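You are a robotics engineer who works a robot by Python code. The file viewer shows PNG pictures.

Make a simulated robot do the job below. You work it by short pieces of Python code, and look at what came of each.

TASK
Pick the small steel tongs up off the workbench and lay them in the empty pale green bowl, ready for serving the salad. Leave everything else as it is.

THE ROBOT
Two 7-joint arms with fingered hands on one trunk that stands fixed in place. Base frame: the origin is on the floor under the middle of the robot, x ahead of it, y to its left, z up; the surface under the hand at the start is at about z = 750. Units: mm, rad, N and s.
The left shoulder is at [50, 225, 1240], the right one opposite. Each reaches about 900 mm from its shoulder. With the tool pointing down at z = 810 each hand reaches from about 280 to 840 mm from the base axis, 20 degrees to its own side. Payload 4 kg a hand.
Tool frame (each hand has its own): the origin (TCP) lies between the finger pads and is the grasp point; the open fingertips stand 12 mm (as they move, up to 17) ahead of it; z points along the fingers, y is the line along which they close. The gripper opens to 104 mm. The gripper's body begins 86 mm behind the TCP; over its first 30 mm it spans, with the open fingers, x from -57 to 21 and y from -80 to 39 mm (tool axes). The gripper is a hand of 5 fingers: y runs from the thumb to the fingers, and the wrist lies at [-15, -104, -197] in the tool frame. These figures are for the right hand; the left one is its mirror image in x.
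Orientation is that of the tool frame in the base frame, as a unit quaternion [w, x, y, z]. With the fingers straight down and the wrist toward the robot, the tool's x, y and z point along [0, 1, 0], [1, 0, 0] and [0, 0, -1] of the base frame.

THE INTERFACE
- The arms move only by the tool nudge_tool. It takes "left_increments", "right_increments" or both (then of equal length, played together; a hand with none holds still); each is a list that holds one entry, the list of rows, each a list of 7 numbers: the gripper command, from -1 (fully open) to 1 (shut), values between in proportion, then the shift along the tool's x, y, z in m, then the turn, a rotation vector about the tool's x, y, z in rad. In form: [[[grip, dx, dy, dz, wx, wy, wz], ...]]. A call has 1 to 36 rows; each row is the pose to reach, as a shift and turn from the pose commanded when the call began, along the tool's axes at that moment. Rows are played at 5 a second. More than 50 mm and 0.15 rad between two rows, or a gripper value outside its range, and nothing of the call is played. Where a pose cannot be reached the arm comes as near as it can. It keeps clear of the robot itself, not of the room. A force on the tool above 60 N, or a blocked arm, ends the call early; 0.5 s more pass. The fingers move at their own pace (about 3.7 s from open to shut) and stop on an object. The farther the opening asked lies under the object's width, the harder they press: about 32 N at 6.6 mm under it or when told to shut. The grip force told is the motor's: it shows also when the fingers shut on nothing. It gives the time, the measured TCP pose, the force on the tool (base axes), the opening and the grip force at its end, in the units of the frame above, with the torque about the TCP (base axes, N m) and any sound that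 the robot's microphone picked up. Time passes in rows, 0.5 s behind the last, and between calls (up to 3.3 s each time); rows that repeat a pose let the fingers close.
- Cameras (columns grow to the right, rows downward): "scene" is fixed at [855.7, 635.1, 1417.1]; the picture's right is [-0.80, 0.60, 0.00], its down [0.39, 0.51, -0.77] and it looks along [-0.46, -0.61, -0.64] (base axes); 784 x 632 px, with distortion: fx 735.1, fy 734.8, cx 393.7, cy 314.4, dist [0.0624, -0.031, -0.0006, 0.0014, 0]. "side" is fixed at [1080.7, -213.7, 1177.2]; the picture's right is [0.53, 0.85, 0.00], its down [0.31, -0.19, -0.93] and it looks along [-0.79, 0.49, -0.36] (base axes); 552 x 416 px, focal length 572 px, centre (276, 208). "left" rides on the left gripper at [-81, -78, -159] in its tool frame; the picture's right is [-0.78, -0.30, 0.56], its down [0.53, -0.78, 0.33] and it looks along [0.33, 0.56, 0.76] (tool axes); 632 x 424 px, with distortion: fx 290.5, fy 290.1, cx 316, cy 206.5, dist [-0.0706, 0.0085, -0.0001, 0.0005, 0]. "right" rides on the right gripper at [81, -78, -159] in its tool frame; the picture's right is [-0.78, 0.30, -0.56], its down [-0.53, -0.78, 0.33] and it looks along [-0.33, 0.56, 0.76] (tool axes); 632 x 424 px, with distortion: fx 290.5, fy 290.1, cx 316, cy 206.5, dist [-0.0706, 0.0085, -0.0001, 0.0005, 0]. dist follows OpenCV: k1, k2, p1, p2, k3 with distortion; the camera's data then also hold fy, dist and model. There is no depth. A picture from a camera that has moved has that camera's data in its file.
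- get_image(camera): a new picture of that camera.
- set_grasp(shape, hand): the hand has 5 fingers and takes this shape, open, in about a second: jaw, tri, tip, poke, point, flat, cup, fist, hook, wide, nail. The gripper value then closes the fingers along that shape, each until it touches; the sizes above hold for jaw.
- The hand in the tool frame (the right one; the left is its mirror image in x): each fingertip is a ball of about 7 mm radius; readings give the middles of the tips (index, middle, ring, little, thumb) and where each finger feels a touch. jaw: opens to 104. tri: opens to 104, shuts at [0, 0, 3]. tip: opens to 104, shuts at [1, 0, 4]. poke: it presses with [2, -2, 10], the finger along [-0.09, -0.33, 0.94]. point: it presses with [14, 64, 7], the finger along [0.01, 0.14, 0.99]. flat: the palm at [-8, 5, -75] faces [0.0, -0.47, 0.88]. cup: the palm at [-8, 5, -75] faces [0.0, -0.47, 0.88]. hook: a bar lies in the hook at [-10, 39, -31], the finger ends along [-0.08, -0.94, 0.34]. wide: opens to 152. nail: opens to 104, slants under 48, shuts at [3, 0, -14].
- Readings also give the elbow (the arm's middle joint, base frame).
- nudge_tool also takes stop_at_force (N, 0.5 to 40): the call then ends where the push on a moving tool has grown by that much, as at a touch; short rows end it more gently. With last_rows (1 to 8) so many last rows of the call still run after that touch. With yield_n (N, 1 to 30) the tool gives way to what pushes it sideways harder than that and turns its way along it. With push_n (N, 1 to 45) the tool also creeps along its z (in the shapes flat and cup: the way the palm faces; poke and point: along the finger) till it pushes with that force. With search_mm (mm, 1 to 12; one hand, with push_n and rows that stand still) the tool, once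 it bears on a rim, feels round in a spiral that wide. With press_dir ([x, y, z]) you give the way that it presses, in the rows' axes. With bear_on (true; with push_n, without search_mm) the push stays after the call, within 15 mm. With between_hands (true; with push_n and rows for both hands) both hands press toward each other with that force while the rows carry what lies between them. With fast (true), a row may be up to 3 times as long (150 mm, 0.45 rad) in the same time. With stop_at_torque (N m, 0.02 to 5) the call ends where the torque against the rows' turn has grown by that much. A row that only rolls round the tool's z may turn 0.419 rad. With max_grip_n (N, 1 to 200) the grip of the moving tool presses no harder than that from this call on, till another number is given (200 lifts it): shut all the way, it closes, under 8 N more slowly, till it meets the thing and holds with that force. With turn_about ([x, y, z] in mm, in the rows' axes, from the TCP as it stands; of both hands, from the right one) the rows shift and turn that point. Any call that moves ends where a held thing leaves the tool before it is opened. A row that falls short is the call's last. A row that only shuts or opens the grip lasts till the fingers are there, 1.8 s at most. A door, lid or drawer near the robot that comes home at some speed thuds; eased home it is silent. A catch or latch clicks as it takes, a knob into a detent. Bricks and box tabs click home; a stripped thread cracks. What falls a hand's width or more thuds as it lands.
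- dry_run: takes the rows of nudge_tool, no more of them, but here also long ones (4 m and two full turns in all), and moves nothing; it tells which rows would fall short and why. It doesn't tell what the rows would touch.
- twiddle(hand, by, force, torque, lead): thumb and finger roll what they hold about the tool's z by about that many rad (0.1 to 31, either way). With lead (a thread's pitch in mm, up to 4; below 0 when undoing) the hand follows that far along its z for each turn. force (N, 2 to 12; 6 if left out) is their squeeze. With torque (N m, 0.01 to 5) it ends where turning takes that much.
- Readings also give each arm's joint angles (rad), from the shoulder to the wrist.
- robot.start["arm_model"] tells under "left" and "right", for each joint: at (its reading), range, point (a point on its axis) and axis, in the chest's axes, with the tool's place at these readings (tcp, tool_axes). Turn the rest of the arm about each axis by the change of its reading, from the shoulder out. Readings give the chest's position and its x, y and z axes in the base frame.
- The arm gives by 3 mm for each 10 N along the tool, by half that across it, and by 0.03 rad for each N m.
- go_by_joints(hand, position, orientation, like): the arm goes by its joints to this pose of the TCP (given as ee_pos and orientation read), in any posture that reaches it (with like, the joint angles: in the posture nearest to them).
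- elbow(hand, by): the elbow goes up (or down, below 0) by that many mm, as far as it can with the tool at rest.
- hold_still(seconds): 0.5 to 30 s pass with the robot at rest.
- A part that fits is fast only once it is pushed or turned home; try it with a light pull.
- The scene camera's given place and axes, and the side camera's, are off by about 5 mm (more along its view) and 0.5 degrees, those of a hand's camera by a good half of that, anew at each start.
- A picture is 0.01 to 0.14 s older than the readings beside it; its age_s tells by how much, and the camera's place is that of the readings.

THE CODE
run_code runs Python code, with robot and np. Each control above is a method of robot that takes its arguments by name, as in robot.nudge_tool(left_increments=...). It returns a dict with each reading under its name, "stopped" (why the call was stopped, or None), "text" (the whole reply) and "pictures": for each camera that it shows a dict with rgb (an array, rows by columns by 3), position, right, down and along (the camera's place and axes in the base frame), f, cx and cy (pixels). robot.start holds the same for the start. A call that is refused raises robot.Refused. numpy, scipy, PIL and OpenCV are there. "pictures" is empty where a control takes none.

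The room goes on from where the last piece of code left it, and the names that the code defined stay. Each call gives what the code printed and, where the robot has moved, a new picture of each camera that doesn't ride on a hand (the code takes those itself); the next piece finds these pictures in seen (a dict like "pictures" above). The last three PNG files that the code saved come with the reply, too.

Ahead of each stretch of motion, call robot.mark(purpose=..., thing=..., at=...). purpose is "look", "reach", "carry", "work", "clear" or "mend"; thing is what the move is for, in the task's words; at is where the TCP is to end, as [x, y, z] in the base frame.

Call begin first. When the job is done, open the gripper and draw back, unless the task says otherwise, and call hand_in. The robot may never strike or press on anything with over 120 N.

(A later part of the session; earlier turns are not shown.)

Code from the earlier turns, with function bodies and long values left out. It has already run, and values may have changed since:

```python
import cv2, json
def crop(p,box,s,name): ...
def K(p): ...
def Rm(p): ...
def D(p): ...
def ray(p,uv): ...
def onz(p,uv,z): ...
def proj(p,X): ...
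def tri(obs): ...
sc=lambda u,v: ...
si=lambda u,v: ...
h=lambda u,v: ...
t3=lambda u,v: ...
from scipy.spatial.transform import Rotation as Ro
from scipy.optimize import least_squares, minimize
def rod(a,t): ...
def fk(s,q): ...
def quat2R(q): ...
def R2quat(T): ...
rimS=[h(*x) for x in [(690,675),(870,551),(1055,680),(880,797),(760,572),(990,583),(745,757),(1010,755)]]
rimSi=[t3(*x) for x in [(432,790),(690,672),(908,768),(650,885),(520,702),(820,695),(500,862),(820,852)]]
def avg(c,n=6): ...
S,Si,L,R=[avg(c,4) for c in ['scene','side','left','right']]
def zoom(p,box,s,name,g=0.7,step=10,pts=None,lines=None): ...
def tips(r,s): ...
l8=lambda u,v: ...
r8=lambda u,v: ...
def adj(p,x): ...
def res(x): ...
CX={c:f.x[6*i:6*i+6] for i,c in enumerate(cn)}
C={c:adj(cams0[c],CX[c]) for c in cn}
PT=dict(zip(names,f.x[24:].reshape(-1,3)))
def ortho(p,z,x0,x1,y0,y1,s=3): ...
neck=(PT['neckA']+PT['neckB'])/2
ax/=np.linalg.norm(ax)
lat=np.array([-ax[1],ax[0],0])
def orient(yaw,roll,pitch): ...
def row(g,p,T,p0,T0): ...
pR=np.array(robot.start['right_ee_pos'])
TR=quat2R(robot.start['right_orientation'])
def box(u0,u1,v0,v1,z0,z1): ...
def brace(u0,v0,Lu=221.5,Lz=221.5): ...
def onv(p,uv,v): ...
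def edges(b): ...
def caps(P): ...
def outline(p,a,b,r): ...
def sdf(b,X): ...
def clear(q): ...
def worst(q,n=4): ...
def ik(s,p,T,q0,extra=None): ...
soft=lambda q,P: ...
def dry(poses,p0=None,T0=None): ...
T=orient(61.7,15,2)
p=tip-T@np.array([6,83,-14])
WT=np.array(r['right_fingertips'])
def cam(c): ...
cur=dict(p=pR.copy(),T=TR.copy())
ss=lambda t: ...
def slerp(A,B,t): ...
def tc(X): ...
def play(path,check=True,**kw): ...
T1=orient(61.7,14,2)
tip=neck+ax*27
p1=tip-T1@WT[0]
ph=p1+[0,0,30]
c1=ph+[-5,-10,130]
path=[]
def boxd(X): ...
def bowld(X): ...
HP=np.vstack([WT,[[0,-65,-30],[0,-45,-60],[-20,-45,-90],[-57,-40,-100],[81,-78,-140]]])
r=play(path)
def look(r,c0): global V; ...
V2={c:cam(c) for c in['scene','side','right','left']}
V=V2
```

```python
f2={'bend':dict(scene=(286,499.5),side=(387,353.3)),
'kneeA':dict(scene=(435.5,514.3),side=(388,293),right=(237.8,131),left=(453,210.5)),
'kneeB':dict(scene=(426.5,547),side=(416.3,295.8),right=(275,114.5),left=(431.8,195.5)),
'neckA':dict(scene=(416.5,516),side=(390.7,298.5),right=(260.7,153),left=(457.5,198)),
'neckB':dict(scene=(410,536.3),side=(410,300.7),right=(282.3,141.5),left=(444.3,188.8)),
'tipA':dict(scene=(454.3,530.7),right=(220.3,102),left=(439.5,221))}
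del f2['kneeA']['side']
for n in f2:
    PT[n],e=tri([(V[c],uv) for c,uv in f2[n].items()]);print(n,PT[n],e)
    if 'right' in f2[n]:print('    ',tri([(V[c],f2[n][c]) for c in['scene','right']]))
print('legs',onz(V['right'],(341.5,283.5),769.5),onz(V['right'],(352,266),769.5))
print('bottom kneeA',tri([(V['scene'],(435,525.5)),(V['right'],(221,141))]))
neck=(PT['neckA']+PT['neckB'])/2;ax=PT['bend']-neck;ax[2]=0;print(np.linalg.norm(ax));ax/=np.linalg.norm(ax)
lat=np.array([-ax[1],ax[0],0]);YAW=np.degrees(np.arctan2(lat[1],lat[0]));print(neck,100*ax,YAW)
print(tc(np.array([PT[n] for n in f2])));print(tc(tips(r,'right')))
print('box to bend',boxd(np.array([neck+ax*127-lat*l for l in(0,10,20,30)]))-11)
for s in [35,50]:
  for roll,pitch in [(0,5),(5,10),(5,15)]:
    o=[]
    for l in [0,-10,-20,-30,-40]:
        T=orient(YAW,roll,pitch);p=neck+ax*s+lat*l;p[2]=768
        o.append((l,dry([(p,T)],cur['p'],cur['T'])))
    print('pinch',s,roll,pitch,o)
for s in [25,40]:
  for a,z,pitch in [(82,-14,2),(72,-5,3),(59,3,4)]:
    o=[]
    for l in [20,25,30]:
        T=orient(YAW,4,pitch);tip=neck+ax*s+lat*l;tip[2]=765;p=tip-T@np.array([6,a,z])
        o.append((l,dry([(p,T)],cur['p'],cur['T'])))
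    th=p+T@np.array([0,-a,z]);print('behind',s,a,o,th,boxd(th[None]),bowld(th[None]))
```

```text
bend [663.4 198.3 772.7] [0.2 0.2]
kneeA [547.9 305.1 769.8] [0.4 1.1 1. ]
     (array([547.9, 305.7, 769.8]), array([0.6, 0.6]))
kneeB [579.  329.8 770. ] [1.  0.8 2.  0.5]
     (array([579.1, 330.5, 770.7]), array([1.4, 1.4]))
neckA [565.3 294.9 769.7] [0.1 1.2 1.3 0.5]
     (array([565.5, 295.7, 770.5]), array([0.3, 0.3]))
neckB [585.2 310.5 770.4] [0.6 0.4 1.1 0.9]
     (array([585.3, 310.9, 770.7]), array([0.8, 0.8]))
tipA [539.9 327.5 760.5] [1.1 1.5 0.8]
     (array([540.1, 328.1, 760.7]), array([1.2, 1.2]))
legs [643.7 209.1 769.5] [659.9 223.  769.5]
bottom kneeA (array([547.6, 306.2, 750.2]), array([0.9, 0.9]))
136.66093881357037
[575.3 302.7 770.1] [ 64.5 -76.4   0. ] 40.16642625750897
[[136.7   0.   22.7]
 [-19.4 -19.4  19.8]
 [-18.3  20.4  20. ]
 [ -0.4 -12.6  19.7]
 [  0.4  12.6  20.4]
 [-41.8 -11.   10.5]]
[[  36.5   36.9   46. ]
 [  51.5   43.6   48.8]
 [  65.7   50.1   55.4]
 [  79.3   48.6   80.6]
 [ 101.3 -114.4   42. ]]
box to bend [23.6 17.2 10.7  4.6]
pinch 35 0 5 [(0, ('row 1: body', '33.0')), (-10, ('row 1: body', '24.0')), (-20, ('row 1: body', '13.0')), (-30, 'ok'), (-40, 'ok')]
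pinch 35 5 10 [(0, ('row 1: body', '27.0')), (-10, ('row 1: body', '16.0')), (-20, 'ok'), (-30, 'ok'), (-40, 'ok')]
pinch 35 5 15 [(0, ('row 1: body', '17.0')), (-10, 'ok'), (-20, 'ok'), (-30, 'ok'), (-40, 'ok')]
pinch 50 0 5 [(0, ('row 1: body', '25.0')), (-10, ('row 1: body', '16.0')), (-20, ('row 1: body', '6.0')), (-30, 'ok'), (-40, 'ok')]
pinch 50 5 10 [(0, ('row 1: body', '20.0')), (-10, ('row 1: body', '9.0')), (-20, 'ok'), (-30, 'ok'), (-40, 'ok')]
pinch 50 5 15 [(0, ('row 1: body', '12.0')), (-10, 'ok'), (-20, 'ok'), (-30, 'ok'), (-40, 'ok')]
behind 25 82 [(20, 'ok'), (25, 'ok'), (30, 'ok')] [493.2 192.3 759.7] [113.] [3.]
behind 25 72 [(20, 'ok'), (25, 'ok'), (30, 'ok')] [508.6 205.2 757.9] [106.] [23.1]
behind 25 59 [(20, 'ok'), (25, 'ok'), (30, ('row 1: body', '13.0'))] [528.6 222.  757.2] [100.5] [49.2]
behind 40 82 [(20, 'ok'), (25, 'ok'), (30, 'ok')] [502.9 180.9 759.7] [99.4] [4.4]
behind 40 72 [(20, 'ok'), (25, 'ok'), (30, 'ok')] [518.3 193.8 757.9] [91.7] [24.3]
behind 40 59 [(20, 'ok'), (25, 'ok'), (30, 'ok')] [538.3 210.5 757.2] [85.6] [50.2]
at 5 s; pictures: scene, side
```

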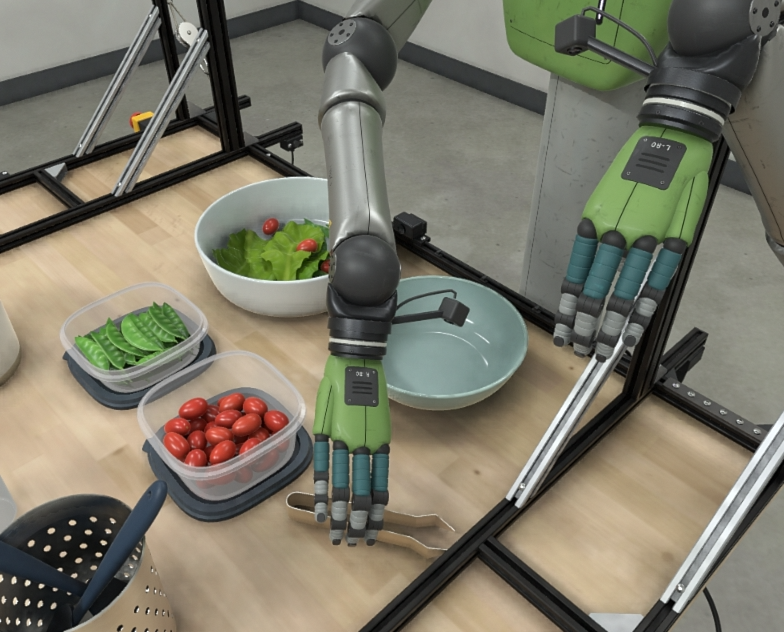

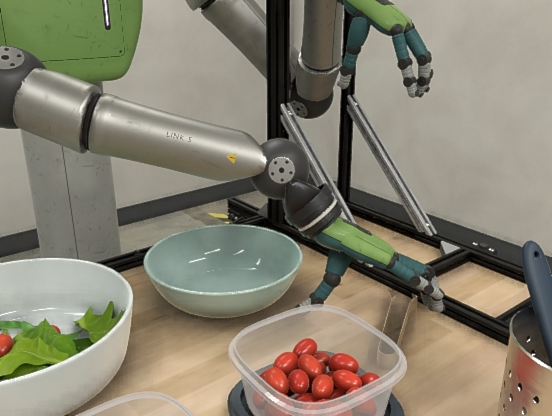

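```python
def arc(pts):
    pts=np.array(pts,float);c=np.linalg.lstsq(np.c_[2*pts,np.ones(len(pts))],(pts**2).sum(1),rcond=None)[0];rr=c[2]+c[0]**2+c[1]**2
    return lambda a:c[1]+np.sqrt(rr-(a-c[0])**2)
zi=arc([(82.5,-14),(59,3.3),(7,4)]);zt=arc([(83,-15),(59.5,2.1),(8,3)])
aw=lambda w:w/2+7.2;gw=lambda w:float(np.clip(1-2*w/152,-1,1))
def pose(w,s,l,hh,yaw,roll,pitch):
    T=orient(yaw,roll,pitch);tip=neck+ax*s+lat*l;tip[2]=750+hh;a=aw(w);return gw(w),tip-T@np.array([6,a,zi(a)]),T
def thumb(g,p,T): a=aw(76*(1-g))+.5;return p+T@np.array([0,-a,zt(a)])
gE,pE,TE=pose(96,40,25.5,15.5,42.5,2,3);print(pE,tc(pE),tc(thumb(gE,pE,TE)))
print([dry([(pE+lat*l,TE)],cur['p'],cur['T']) for l in(0,3,6)])
i0=tc(cur['p']+cur['T']@np.array([6,aw(152),zi(aw(152))]))[0]
A=np.array([152,*i0,61.7,14,2]);B=np.array([98,41,25,15.5,42.5,2,3]);N=14;path=[]
for k in range(1,N+1):
    t=ss(k/N);x=A+(B-A)*t;x[0]=A[0]+(B[0]-A[0])*min(1,k/11);x[4:]=A[4:]+(B[4:]-A[4:])*ss(min(1,k/12));path.append(pose(*x))
    print(k,x[:4],tc(path[-1][1])[0],tc(thumb(*path[-1]))[0])
robot.mark(purpose='reach',thing='the small steel tongs',at=[float(x) for x in path[-1][1].round()])
r=play(path,stop_at_force=4)
if r: look(r,neck+ax*50)
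```

```text
[583.7 246.8 767.6] [[ 48.2 -29.6  17.6]] [[ 50.7 -85.   11.1]]
['ok', 'ok', ('row 1: body', '8.0')]
1 [147.1  36.2  38.3  44.3] [ 74.  -33.1  31.3] [ 101.2 -110.2   41.2]
2 [142.2  36.4  37.8  43.2] [ 71.4 -32.4  32.4] [  96.9 -107.3   40. ]
3 [137.3  36.7  36.9  41.3] [ 68.3 -32.1  32.6] [  91.6 -105.1   38. ]
4 [132.4  37.1  35.8  39. ] [ 65.1 -32.1  32. ] [  85.6 -103.3   35.5]
5 [127.5  37.6  34.6  36.2] [ 61.8 -32.2  30.9] [  79.2 -101.6   32.5]
6 [122.5  38.1  33.2  33.3] [ 58.7 -32.3  29.3] [ 72.9 -99.8  29.3]
7 [117.6  38.6  31.8  30.1] [ 55.8 -32.2  27.5] [ 67.  -97.8  25.9]
8 [112.7  39.1  30.3  27. ] [ 53.3 -31.9  25.6] [ 61.7 -95.4  22.7]
9 [107.8  39.6  28.9  24. ] [ 51.3 -31.4  23.7] [ 57.3 -92.6  19.6]
10 [102.9  40.   27.7  21.3] [ 49.8 -30.6  22.1] [ 54.  -89.4  16.8]
11 [98.  40.4 26.6 19. ] [ 49.  -29.4  20.7] [ 51.9 -85.8  14.5]
12 [98.  40.7 25.7 17.1] [ 49.  -30.3  18.8] [ 51.5 -86.7  12.6]
13 [98.  40.9 25.2 15.9] [ 49.2 -30.9  17.6] [ 51.7 -87.3  11.4]
14 [98.  41.  25.  15.5] [ 49.2 -31.1  17.2] [ 51.7 -87.5  11. ]
stopped None
clock: 8.4
right_ee_pos: [582.3, 244.8, 767.6]
right_orientation: [0.025, 0.403, 0.915, 0.015]
right_contact_force: [-0.5, -0.7, 0.3]
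right_moment: [0.01, 0.01, -0.01]
right_grip_width: 97.3
right_grip_force: 0.0
right_shape: wide
right_fingertips: [[6.8, 54.1, 4.5], [-11.4, 56.0, 3.7], [-26.9, 57.6, 0.8], [-43.5, 55.7, -18.2], [0.4, -56.1, 2.6]]
right_joint angles: [0.965, -0.326, -1.428, 0.628, 0.641, -0.656, 0.429]
right_elbow: [316.3, -91.4, 1057.2]
right joints allow a turn about the tool's z of: [0.0, -0.175]
aim [583.3 245.  767.2] tips s,l,h
 [[ 39.9  22.   15.5]
 [ 58.   24.5  17. ]
 [ 73.3  26.6  20.4]
 [ 89.4  24.4  39.9]
 [ 50.7 -87.8  12.3]]
at 8 s; pictures: scene, side, z_side.png, z_right.png, z_left.png
```

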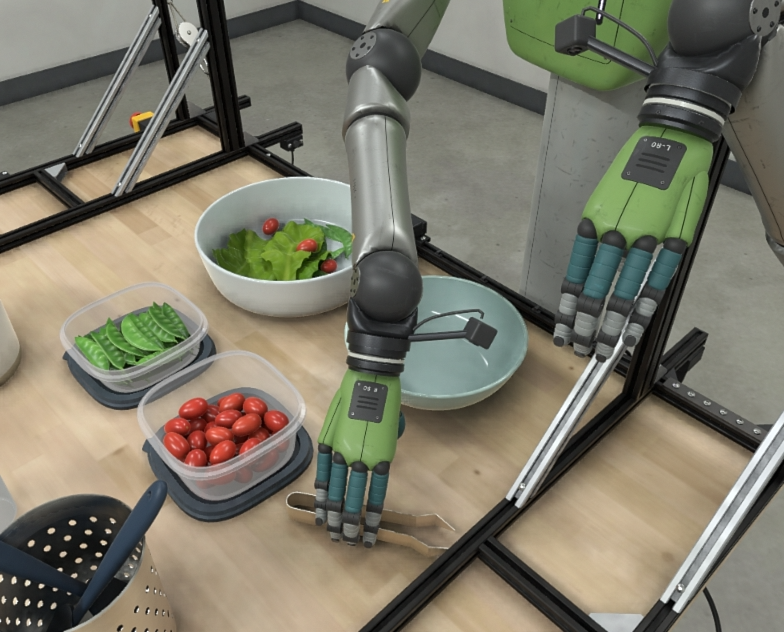

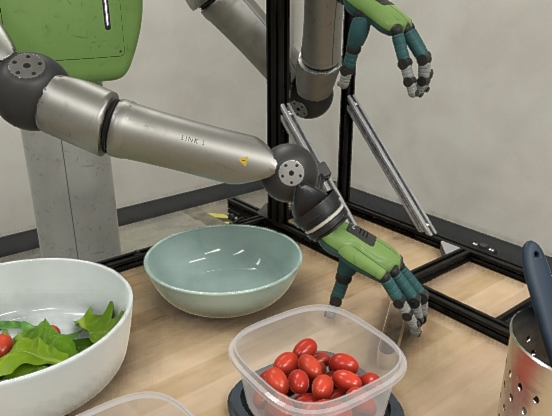

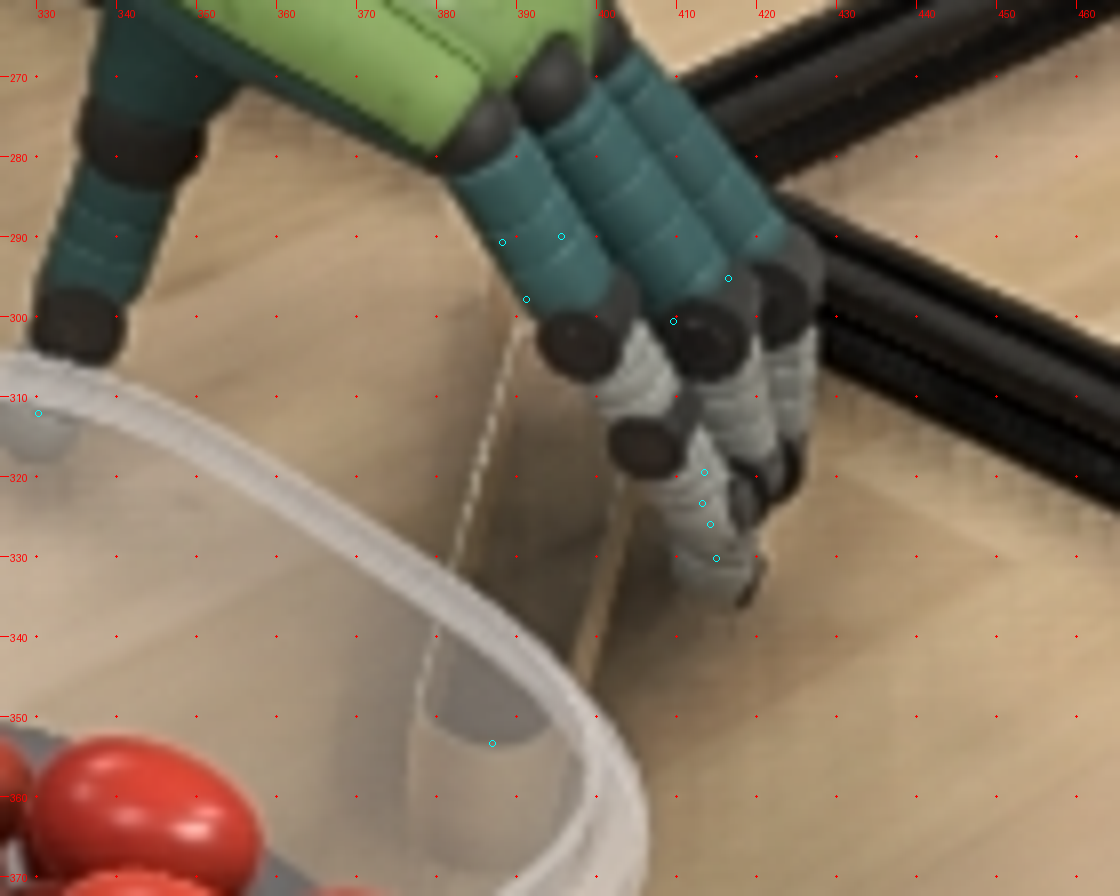

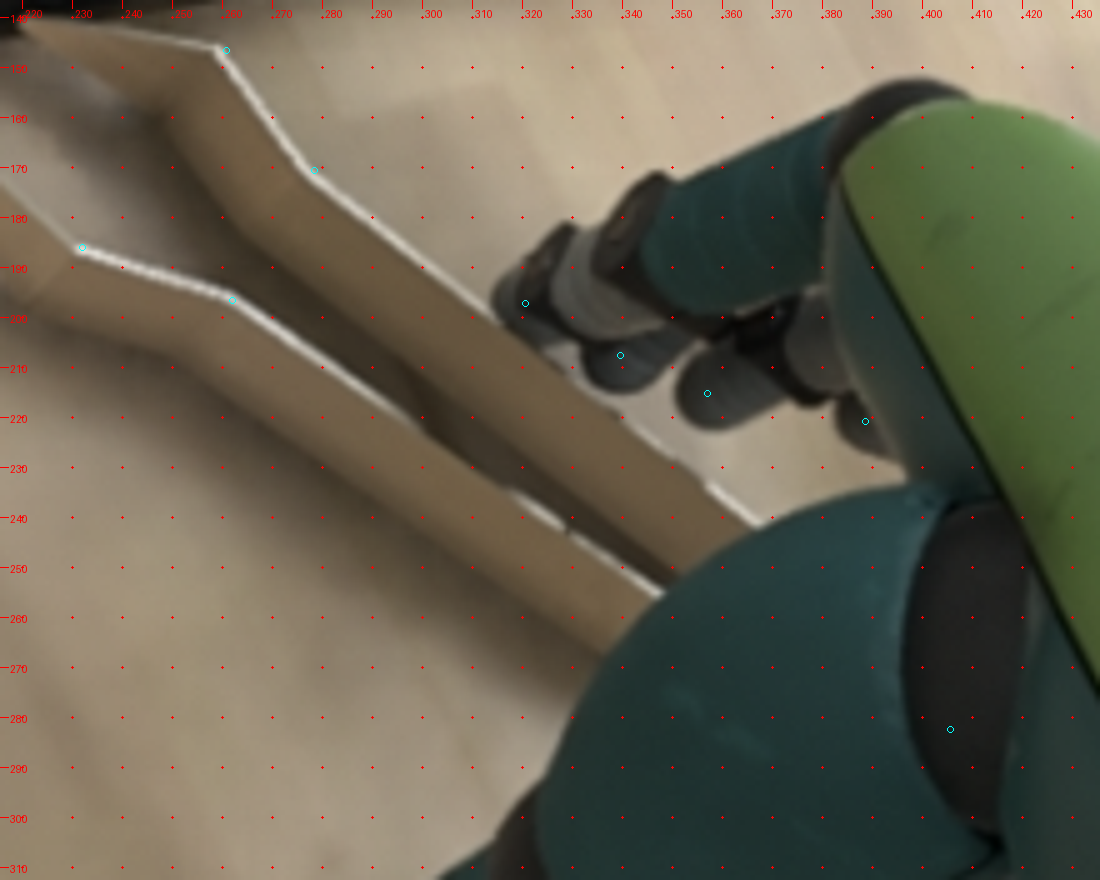

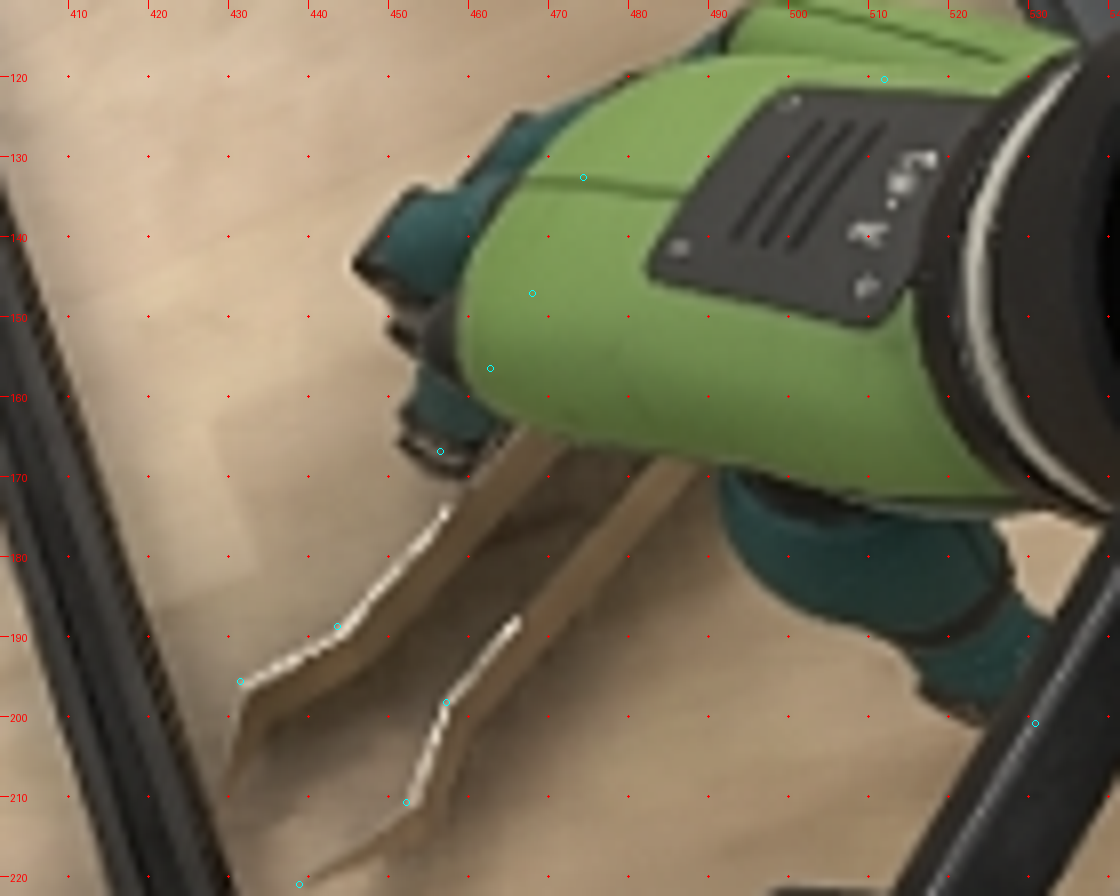

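```python
A=B.copy();B=np.array([24,38,-7.5,13,47,2,5.5]);N=15;path=[]
for k in range(1,N+1):
    t=k/N;x=A+(B-A)*t;x[3]=A[3]+(B[3]-A[3])*min(1,t*1.3);path.append(pose(*x))
    print(k,x[:4],tc(path[-1][1])[0],tc(thumb(*path[-1]))[0])
g,p,T=path[-1];path+=[(gw(w),p,T) for w in(19,14,10)]
robot.mark(purpose='reach',thing='the small steel tongs',at=[float(x) for x in p.round()])
r=play(path,max_grip_n=12)
if r: look(r,p)
```

```text
1 [93.1 40.8 22.8 15.3] [ 49.2 -30.8  17.9] [ 51.9 -84.6  10.7]
2 [88.1 40.6 20.7 15.1] [ 49.1 -30.5  18.4] [ 52.  -81.8  10.5]
3 [83.2 40.4 18.5 14.8] [ 49.  -30.2  18.9] [ 52.1 -79.   10.3]
4 [78.3 40.2 16.3 14.6] [ 48.9 -29.9  19.3] [ 52.1 -76.2  10.1]
5 [73.3 40.  14.2 14.4] [ 48.8 -29.6  19.6] [ 52.  -73.3  10. ]
6 [68.4 39.8 12.  14.2] [ 48.6 -29.3  19.8] [ 51.9 -70.5   9.8]
7 [63.5 39.6  9.8 14. ] [ 48.4 -29.1  19.9] [ 51.8 -67.7   9.7]
8 [58.5 39.4  7.7 13.8] [ 48.2 -28.8  20. ] [ 51.6 -64.9   9.7]
9 [53.6 39.2  5.5 13.6] [ 48.  -28.5  20. ] [ 51.3 -62.1   9.6]
10 [48.7 39.   3.3 13.3] [ 47.7 -28.1  19.9] [ 51.  -59.3   9.6]
11 [43.7 38.8  1.2 13.1] [ 47.5 -27.8  19.7] [ 50.6 -56.5   9.6]
12 [38.8 38.6 -1.  13. ] [ 47.2 -27.5  19.6] [ 50.2 -53.7   9.8]
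13 [33.9 38.4 -3.2 13. ] [ 46.8 -27.2  19.4] [ 49.8 -50.9  10.1]
14 [28.9 38.2 -5.3 13. ] [ 46.5 -26.9  19.3] [ 49.2 -48.1  10.4]
15 [24.  38.  -7.5 13. ] [ 46.1 -26.5  19. ] [ 48.7 -45.3  10.7]
stopped None
clock: 12.9
right_ee_pos: [584.7, 249.8, 769.1]
right_orientation: [0.033, 0.367, 0.929, 0.037]
right_contact_force: [-0.6, -0.5, -0.4]
right_mean force: [-0.06, -0.18, -0.14]
right_moment: [0.02, 0.05, -0.04]
right_grip_width: 15.9
right_grip_force: 12.0
right_shape: wide
right_fingertips: [[5.5, 10.9, 3.2], [-10.9, 11.4, 2.9], [-28.6, 10.0, -0.5], [-43.0, 42.5, -12.8], [1.1, -14.7, 2.5]]
right_touch: [[4.2, 5.8, 3.4], [-9.3, 5.5, 2.8], [-28.1, 4.0, -1.4], -, [0.1, -7.7, 2.8]]
right_joint angles: [0.962, -0.314, -1.422, 0.63, 0.7, -0.588, 0.311]
right_elbow: [320.0, -97.9, 1054.8]
right joints allow a turn about the tool's z of: [0.175, 0.0]
aim [584.8 250.4 769. ] tips s,l,h
 [[ 39.8 -16.5  16.7]
 [ 56.  -14.1  17.6]
 [ 73.7 -13.8  21.5]
 [ 83.9  18.8  37.3]
 [ 47.2 -41.3  15.2]]
at 13 s; pictures: scene, side, z_side.png, z_right.png, z_left.png
```

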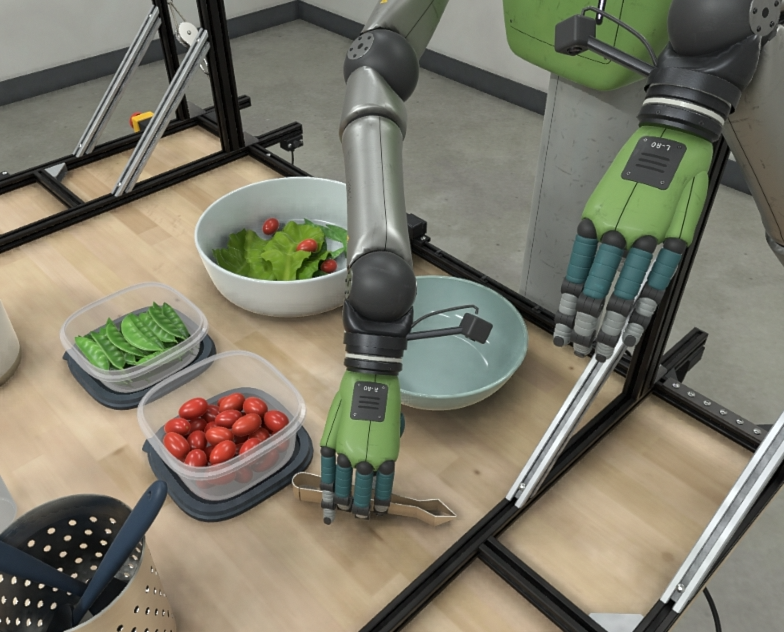

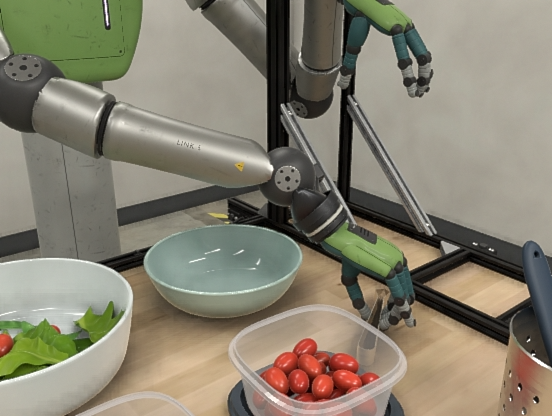

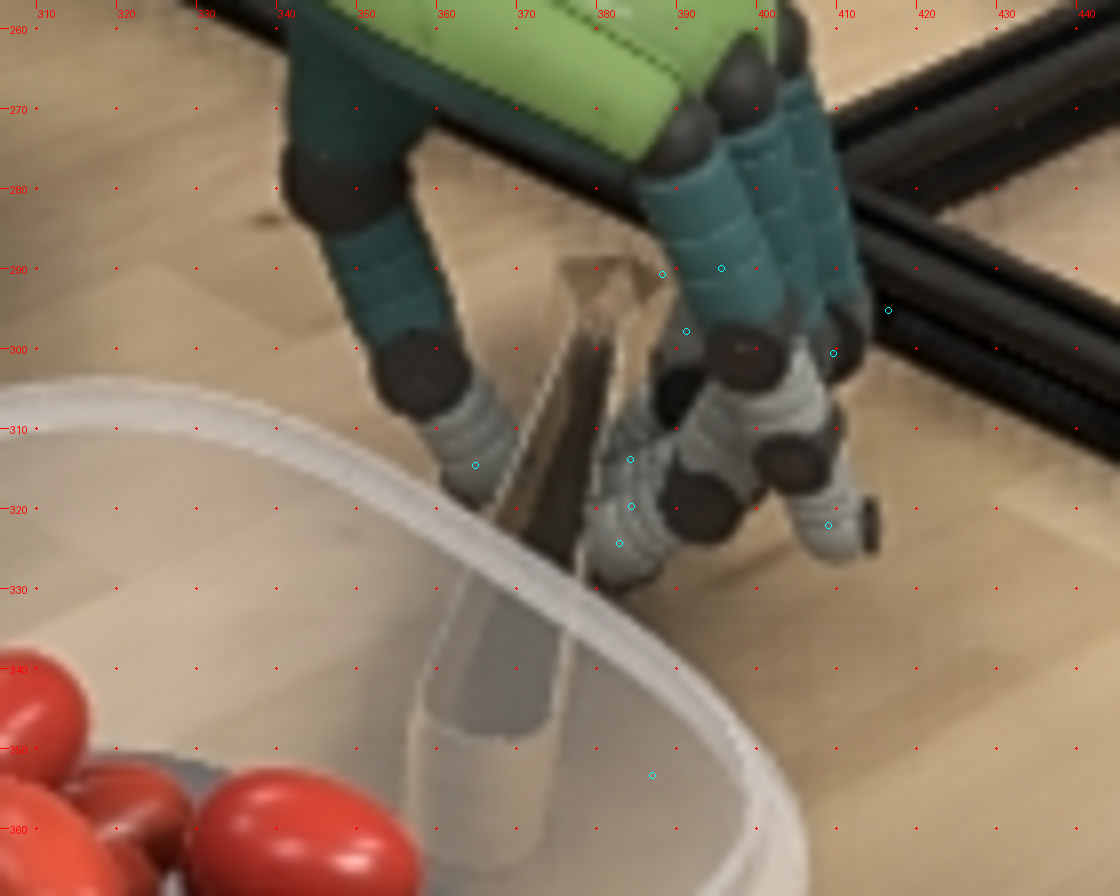

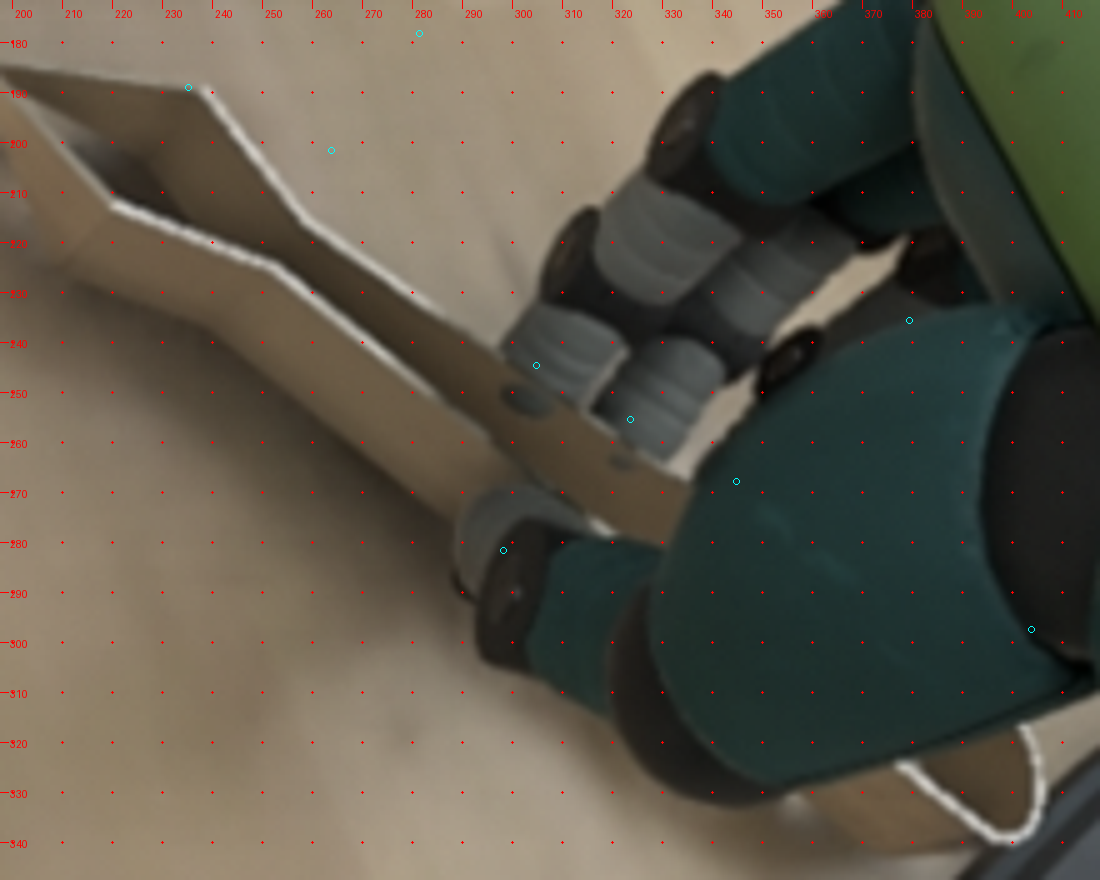

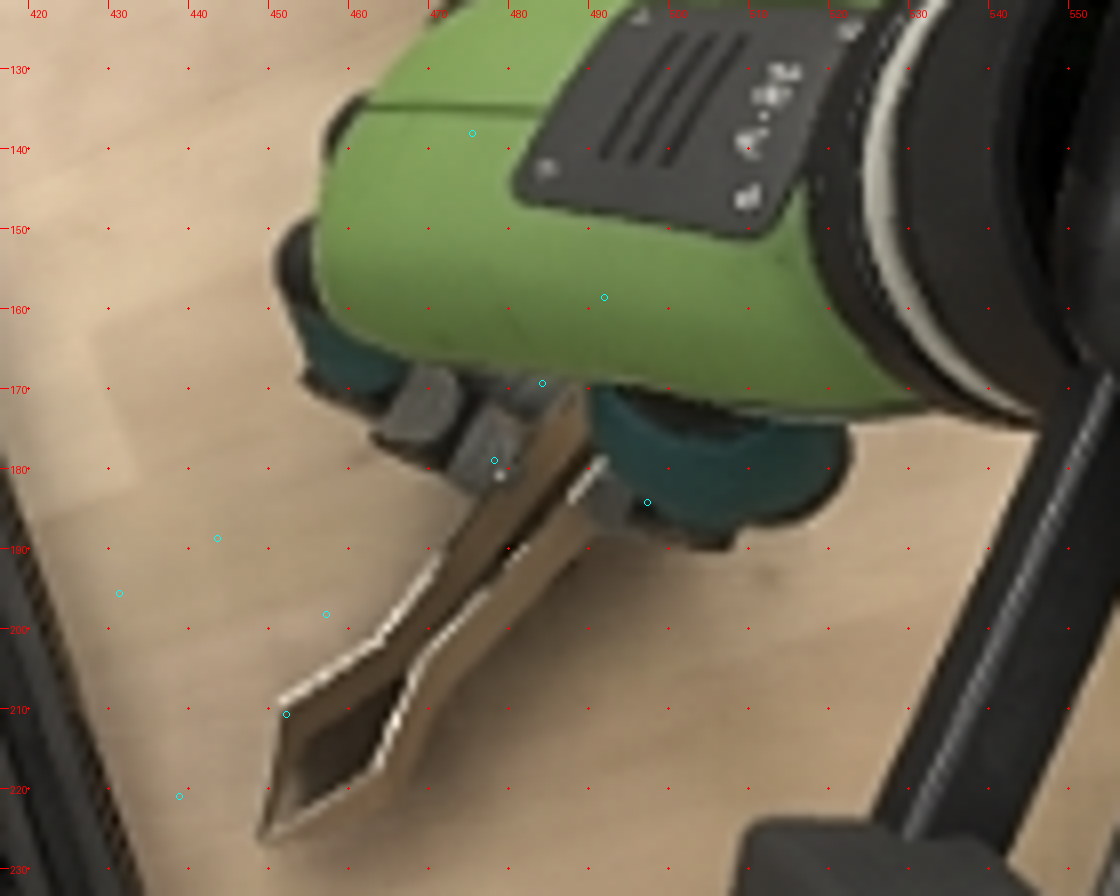

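```python
Tm=quat2R(r['right_orientation']);pm=np.array(r['right_ee_pos'])
tipP,e=tri([(V['right'],(197.5,185)),(V['left'],(449,226.5)),(V['scene'],(457,516))]);print(tipP,e,Tm.T@(tipP-pm))
bendP,e=tri([(V['right'],(402,338)),(V['side'],(367,348.3)),(V['scene'],(292.5,481))]);print(bendP,e,Tm.T@(bendP-pm))
tt=Tm.T@(tipP-pm);tb=Tm.T@(bendP-pm)
TG=np.array([tt,tb,tb+[0,0,21]]+[tb+[11,y,z] for y in(-11,11) for z in(0,21)]+[tt+[-23,y,10] for y in(-12,12)]+[[0,0,16],[-40,0,16],[0,-22,10],[-43,50,-6]])
print('box rim',tri([(C['S'],h(385,945)),(C['Si'],t3(1218,1085))]))
T2=orient(45,2,5.5);pB=np.array([397,121,822.]);pA=cur['p'].copy()
from scipy.special import comb
def bez(P,t): n=len(P)-1;return sum(comb(n,i)*t**i*(1-t)**(n-i)*np.array(P[i],float) for i in range(n+1))
CP=[pA,pA+[-4,0,70],pA+[-20,0,135],[480,185,890],[397,121,895],pB]
path=[(gw(10),bez(CP,t),slerp(cur['T'],T2,t)) for t in ss(np.arange(1,25)/24)]
for g,p,T in path: print(p,boxd(TG@T.T+p).min().round(),bowld(TG@T.T+p).min().round())
print(dry([(p,T) for g,p,T in path]+[(pB-[0,0,45],T2)],cur['p'],cur['T']))
for z in [808,811,814]:
    out=[]
    for pp,rr in [(C['S'],rimS),(C['Si'],rimSi)]:
        X=np.array([onz(pp,u,z) for u in rr])[:,:2]
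        out.append(least_squares(lambda c:np.linalg.norm(X-c[:2],axis=1)-c[2],[400,130,100]).x)
    print(z,out)
ring=lambda rr,z:np.array([[398+rr*np.cos(t),118+rr*np.sin(t),z] for t in np.linspace(0,6.29,60)])
zoom(C['Si'],(135,215,315,330),6,'a.png',g=1,lines=[ring(114,810),ring(95,775),ring(75,757)])
```

```text
[528.5 314.7 760.7] [1.6 0.2 1.5] [85.7  8.3  6.2]
[644.4 179.2 773. ] [5.8 4.1 2.9] [-91.9 -10.5  -1.8]
box rim (array([737.6, 150.4, 826.4]), array([0.5, 0.5]))
[584.6 250.4 770.8] 9.0 91.0
[584.3 250.4 775.9] 9.0 90.0
[583.6 250.3 783.9] 9.0 90.0
[582.4 250.1 794.4] 9.0 89.0
[580.3 249.5 806.7] 8.0 87.0
[576.9 248.2 820.1] 7.0 83.0
[571.7 245.8 833.8] 5.0 78.0
[564.3 241.8 846.9] 3.0 72.0
[554.4 235.8 858.7] 12.0 67.0
[541.9 227.8 868.6] 22.0 61.0
[526.9 217.6 876.2] 30.0 57.0
[509.9 205.7 881.3] 40.0 56.0
[491.7 192.5 883.8] 52.0 53.0
[473.1 178.8 883.8] 67.0 52.0
[455.3 165.5 881.5] 81.0 50.0
[439.  153.2 877.1] 95.0 45.0
[425.2 142.6 870.9] 107.0 39.0
[414.2 134.2 863.1] 116.0 31.0
[406.3 128.2 854.3] 123.0 23.0
[401.2 124.3 845.1] 126.0 13.0
[398.5 122.1 836.3] 127.0 5.0
[397.3 121.2 828.9] 127.0 0.0
[397.  121.  823.8] 127.0 0.0
[397. 121. 822.] 127.0 0.0
ok
808 [array([394. , 114.9, 115. ]), array([387.2, 122.8, 116.5])]
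811 [array([396.3, 117.5, 114.4]), array([392.8, 120. , 115.6])]
814 [array([398.5, 120. , 113.9]), array([398.5, 117.3, 114.6])]
at 13 s; pictures: scene, side, a.png
```

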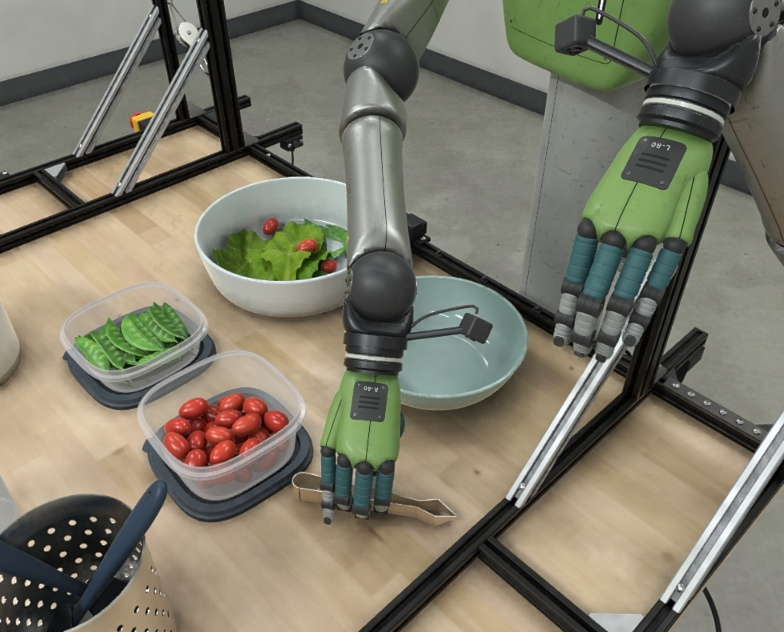

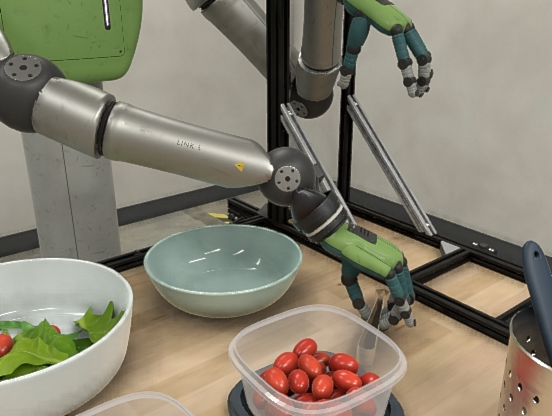

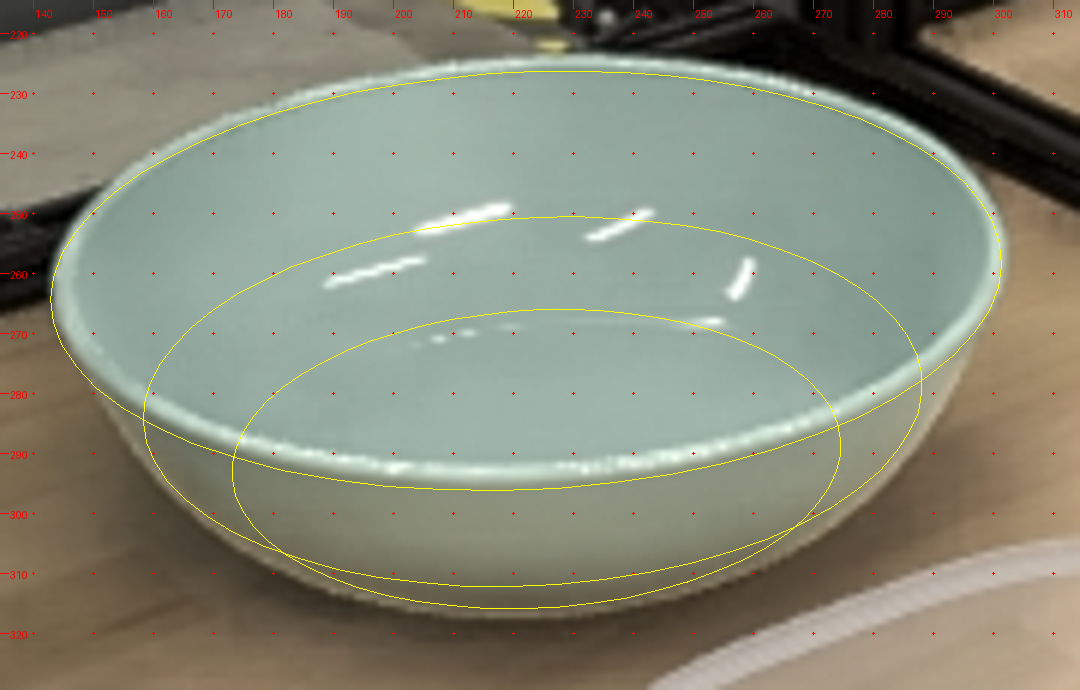

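```python
T2=orient(55,2,5.5);pB=np.array([393.3,123.5,824.])
CP=[pA,pA+[-10,8,70],pA+[-25,14,145],[480,195,895],[393,123,895],pB]
path=[(gw(10),bez(CP,t),slerp(cur['T'],T2,ss(min(1,t/0.2)))) for t in ss(np.arange(1,27)/26)]
print([float(boxd(TG@T.T+p).min().round()) for g,p,T in path])
robot.mark(purpose='carry',thing='the small steel tongs',at=[393,123,798])
r=play(path)
if r:
    V={c:cam(c) for c in['scene','side','right','left']}
    zoom(V['side'],(125,160,325,330),6,'a.png',g=1,pts=tips(r,'right'))
    zoom(V['right'],(100,60,560,424),3,'b.png',g=1,step=20)
    zoom(V['scene'],(335,250,545,420),5,'c.png',g=1)
```

```text
[9.0, 10.0, 11.0, 13.0, 16.0, 18.0, 20.0, 21.0, 20.0, 24.0, 31.0, 38.0, 44.0, 52.0, 61.0, 73.0, 85.0, 95.0, 105.0, 112.0, 118.0, 122.0, 124.0, 125.0, 125.0, 125.0]
stopped None
clock: 18.6
right_ee_pos: [392.1, 123.7, 824.6]
right_orientation: [0.031, 0.301, 0.952, 0.041]
right_contact_force: [0.0, 0.0, -0.4]
right_moment: [0.0, 0.02, 0.01]
right_grip_width: 13.8
right_grip_force: 11.8
right_shape: wide
right_fingertips: [[5.2, 9.6, 2.9], [-10.4, 9.5, 3.1], [-26.9, 9.7, -0.5], [-43.0, 42.5, -12.8], [0.6, -13.9, 1.8]]
right_touch: [[4.7, 6.2, 3.4], [-10.0, 4.7, 4.3], [-27.1, 4.8, 0.0], -, [-1.1, -8.1, 3.2]]
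right_joint angles: [0.883, 0.309, -1.571, 1.878, 0.374, -1.0, 0.752]
right_elbow: [311.1, -313.0, 1023.5]
right joints allow a turn about the tool's z of: [1.571, -3.665]
aim [393.3 123.5 824. ] tips s,l,h
 [[  11.2 -247.2   72.5]
 [  26.3 -243.3   72.8]
 [  42.2 -239.3   77. ]
 [  49.3 -205.    92.9]
 [  21.6 -268.8   71.4]]
at 19 s; pictures: scene, side, a.png, b.png, c.png
```

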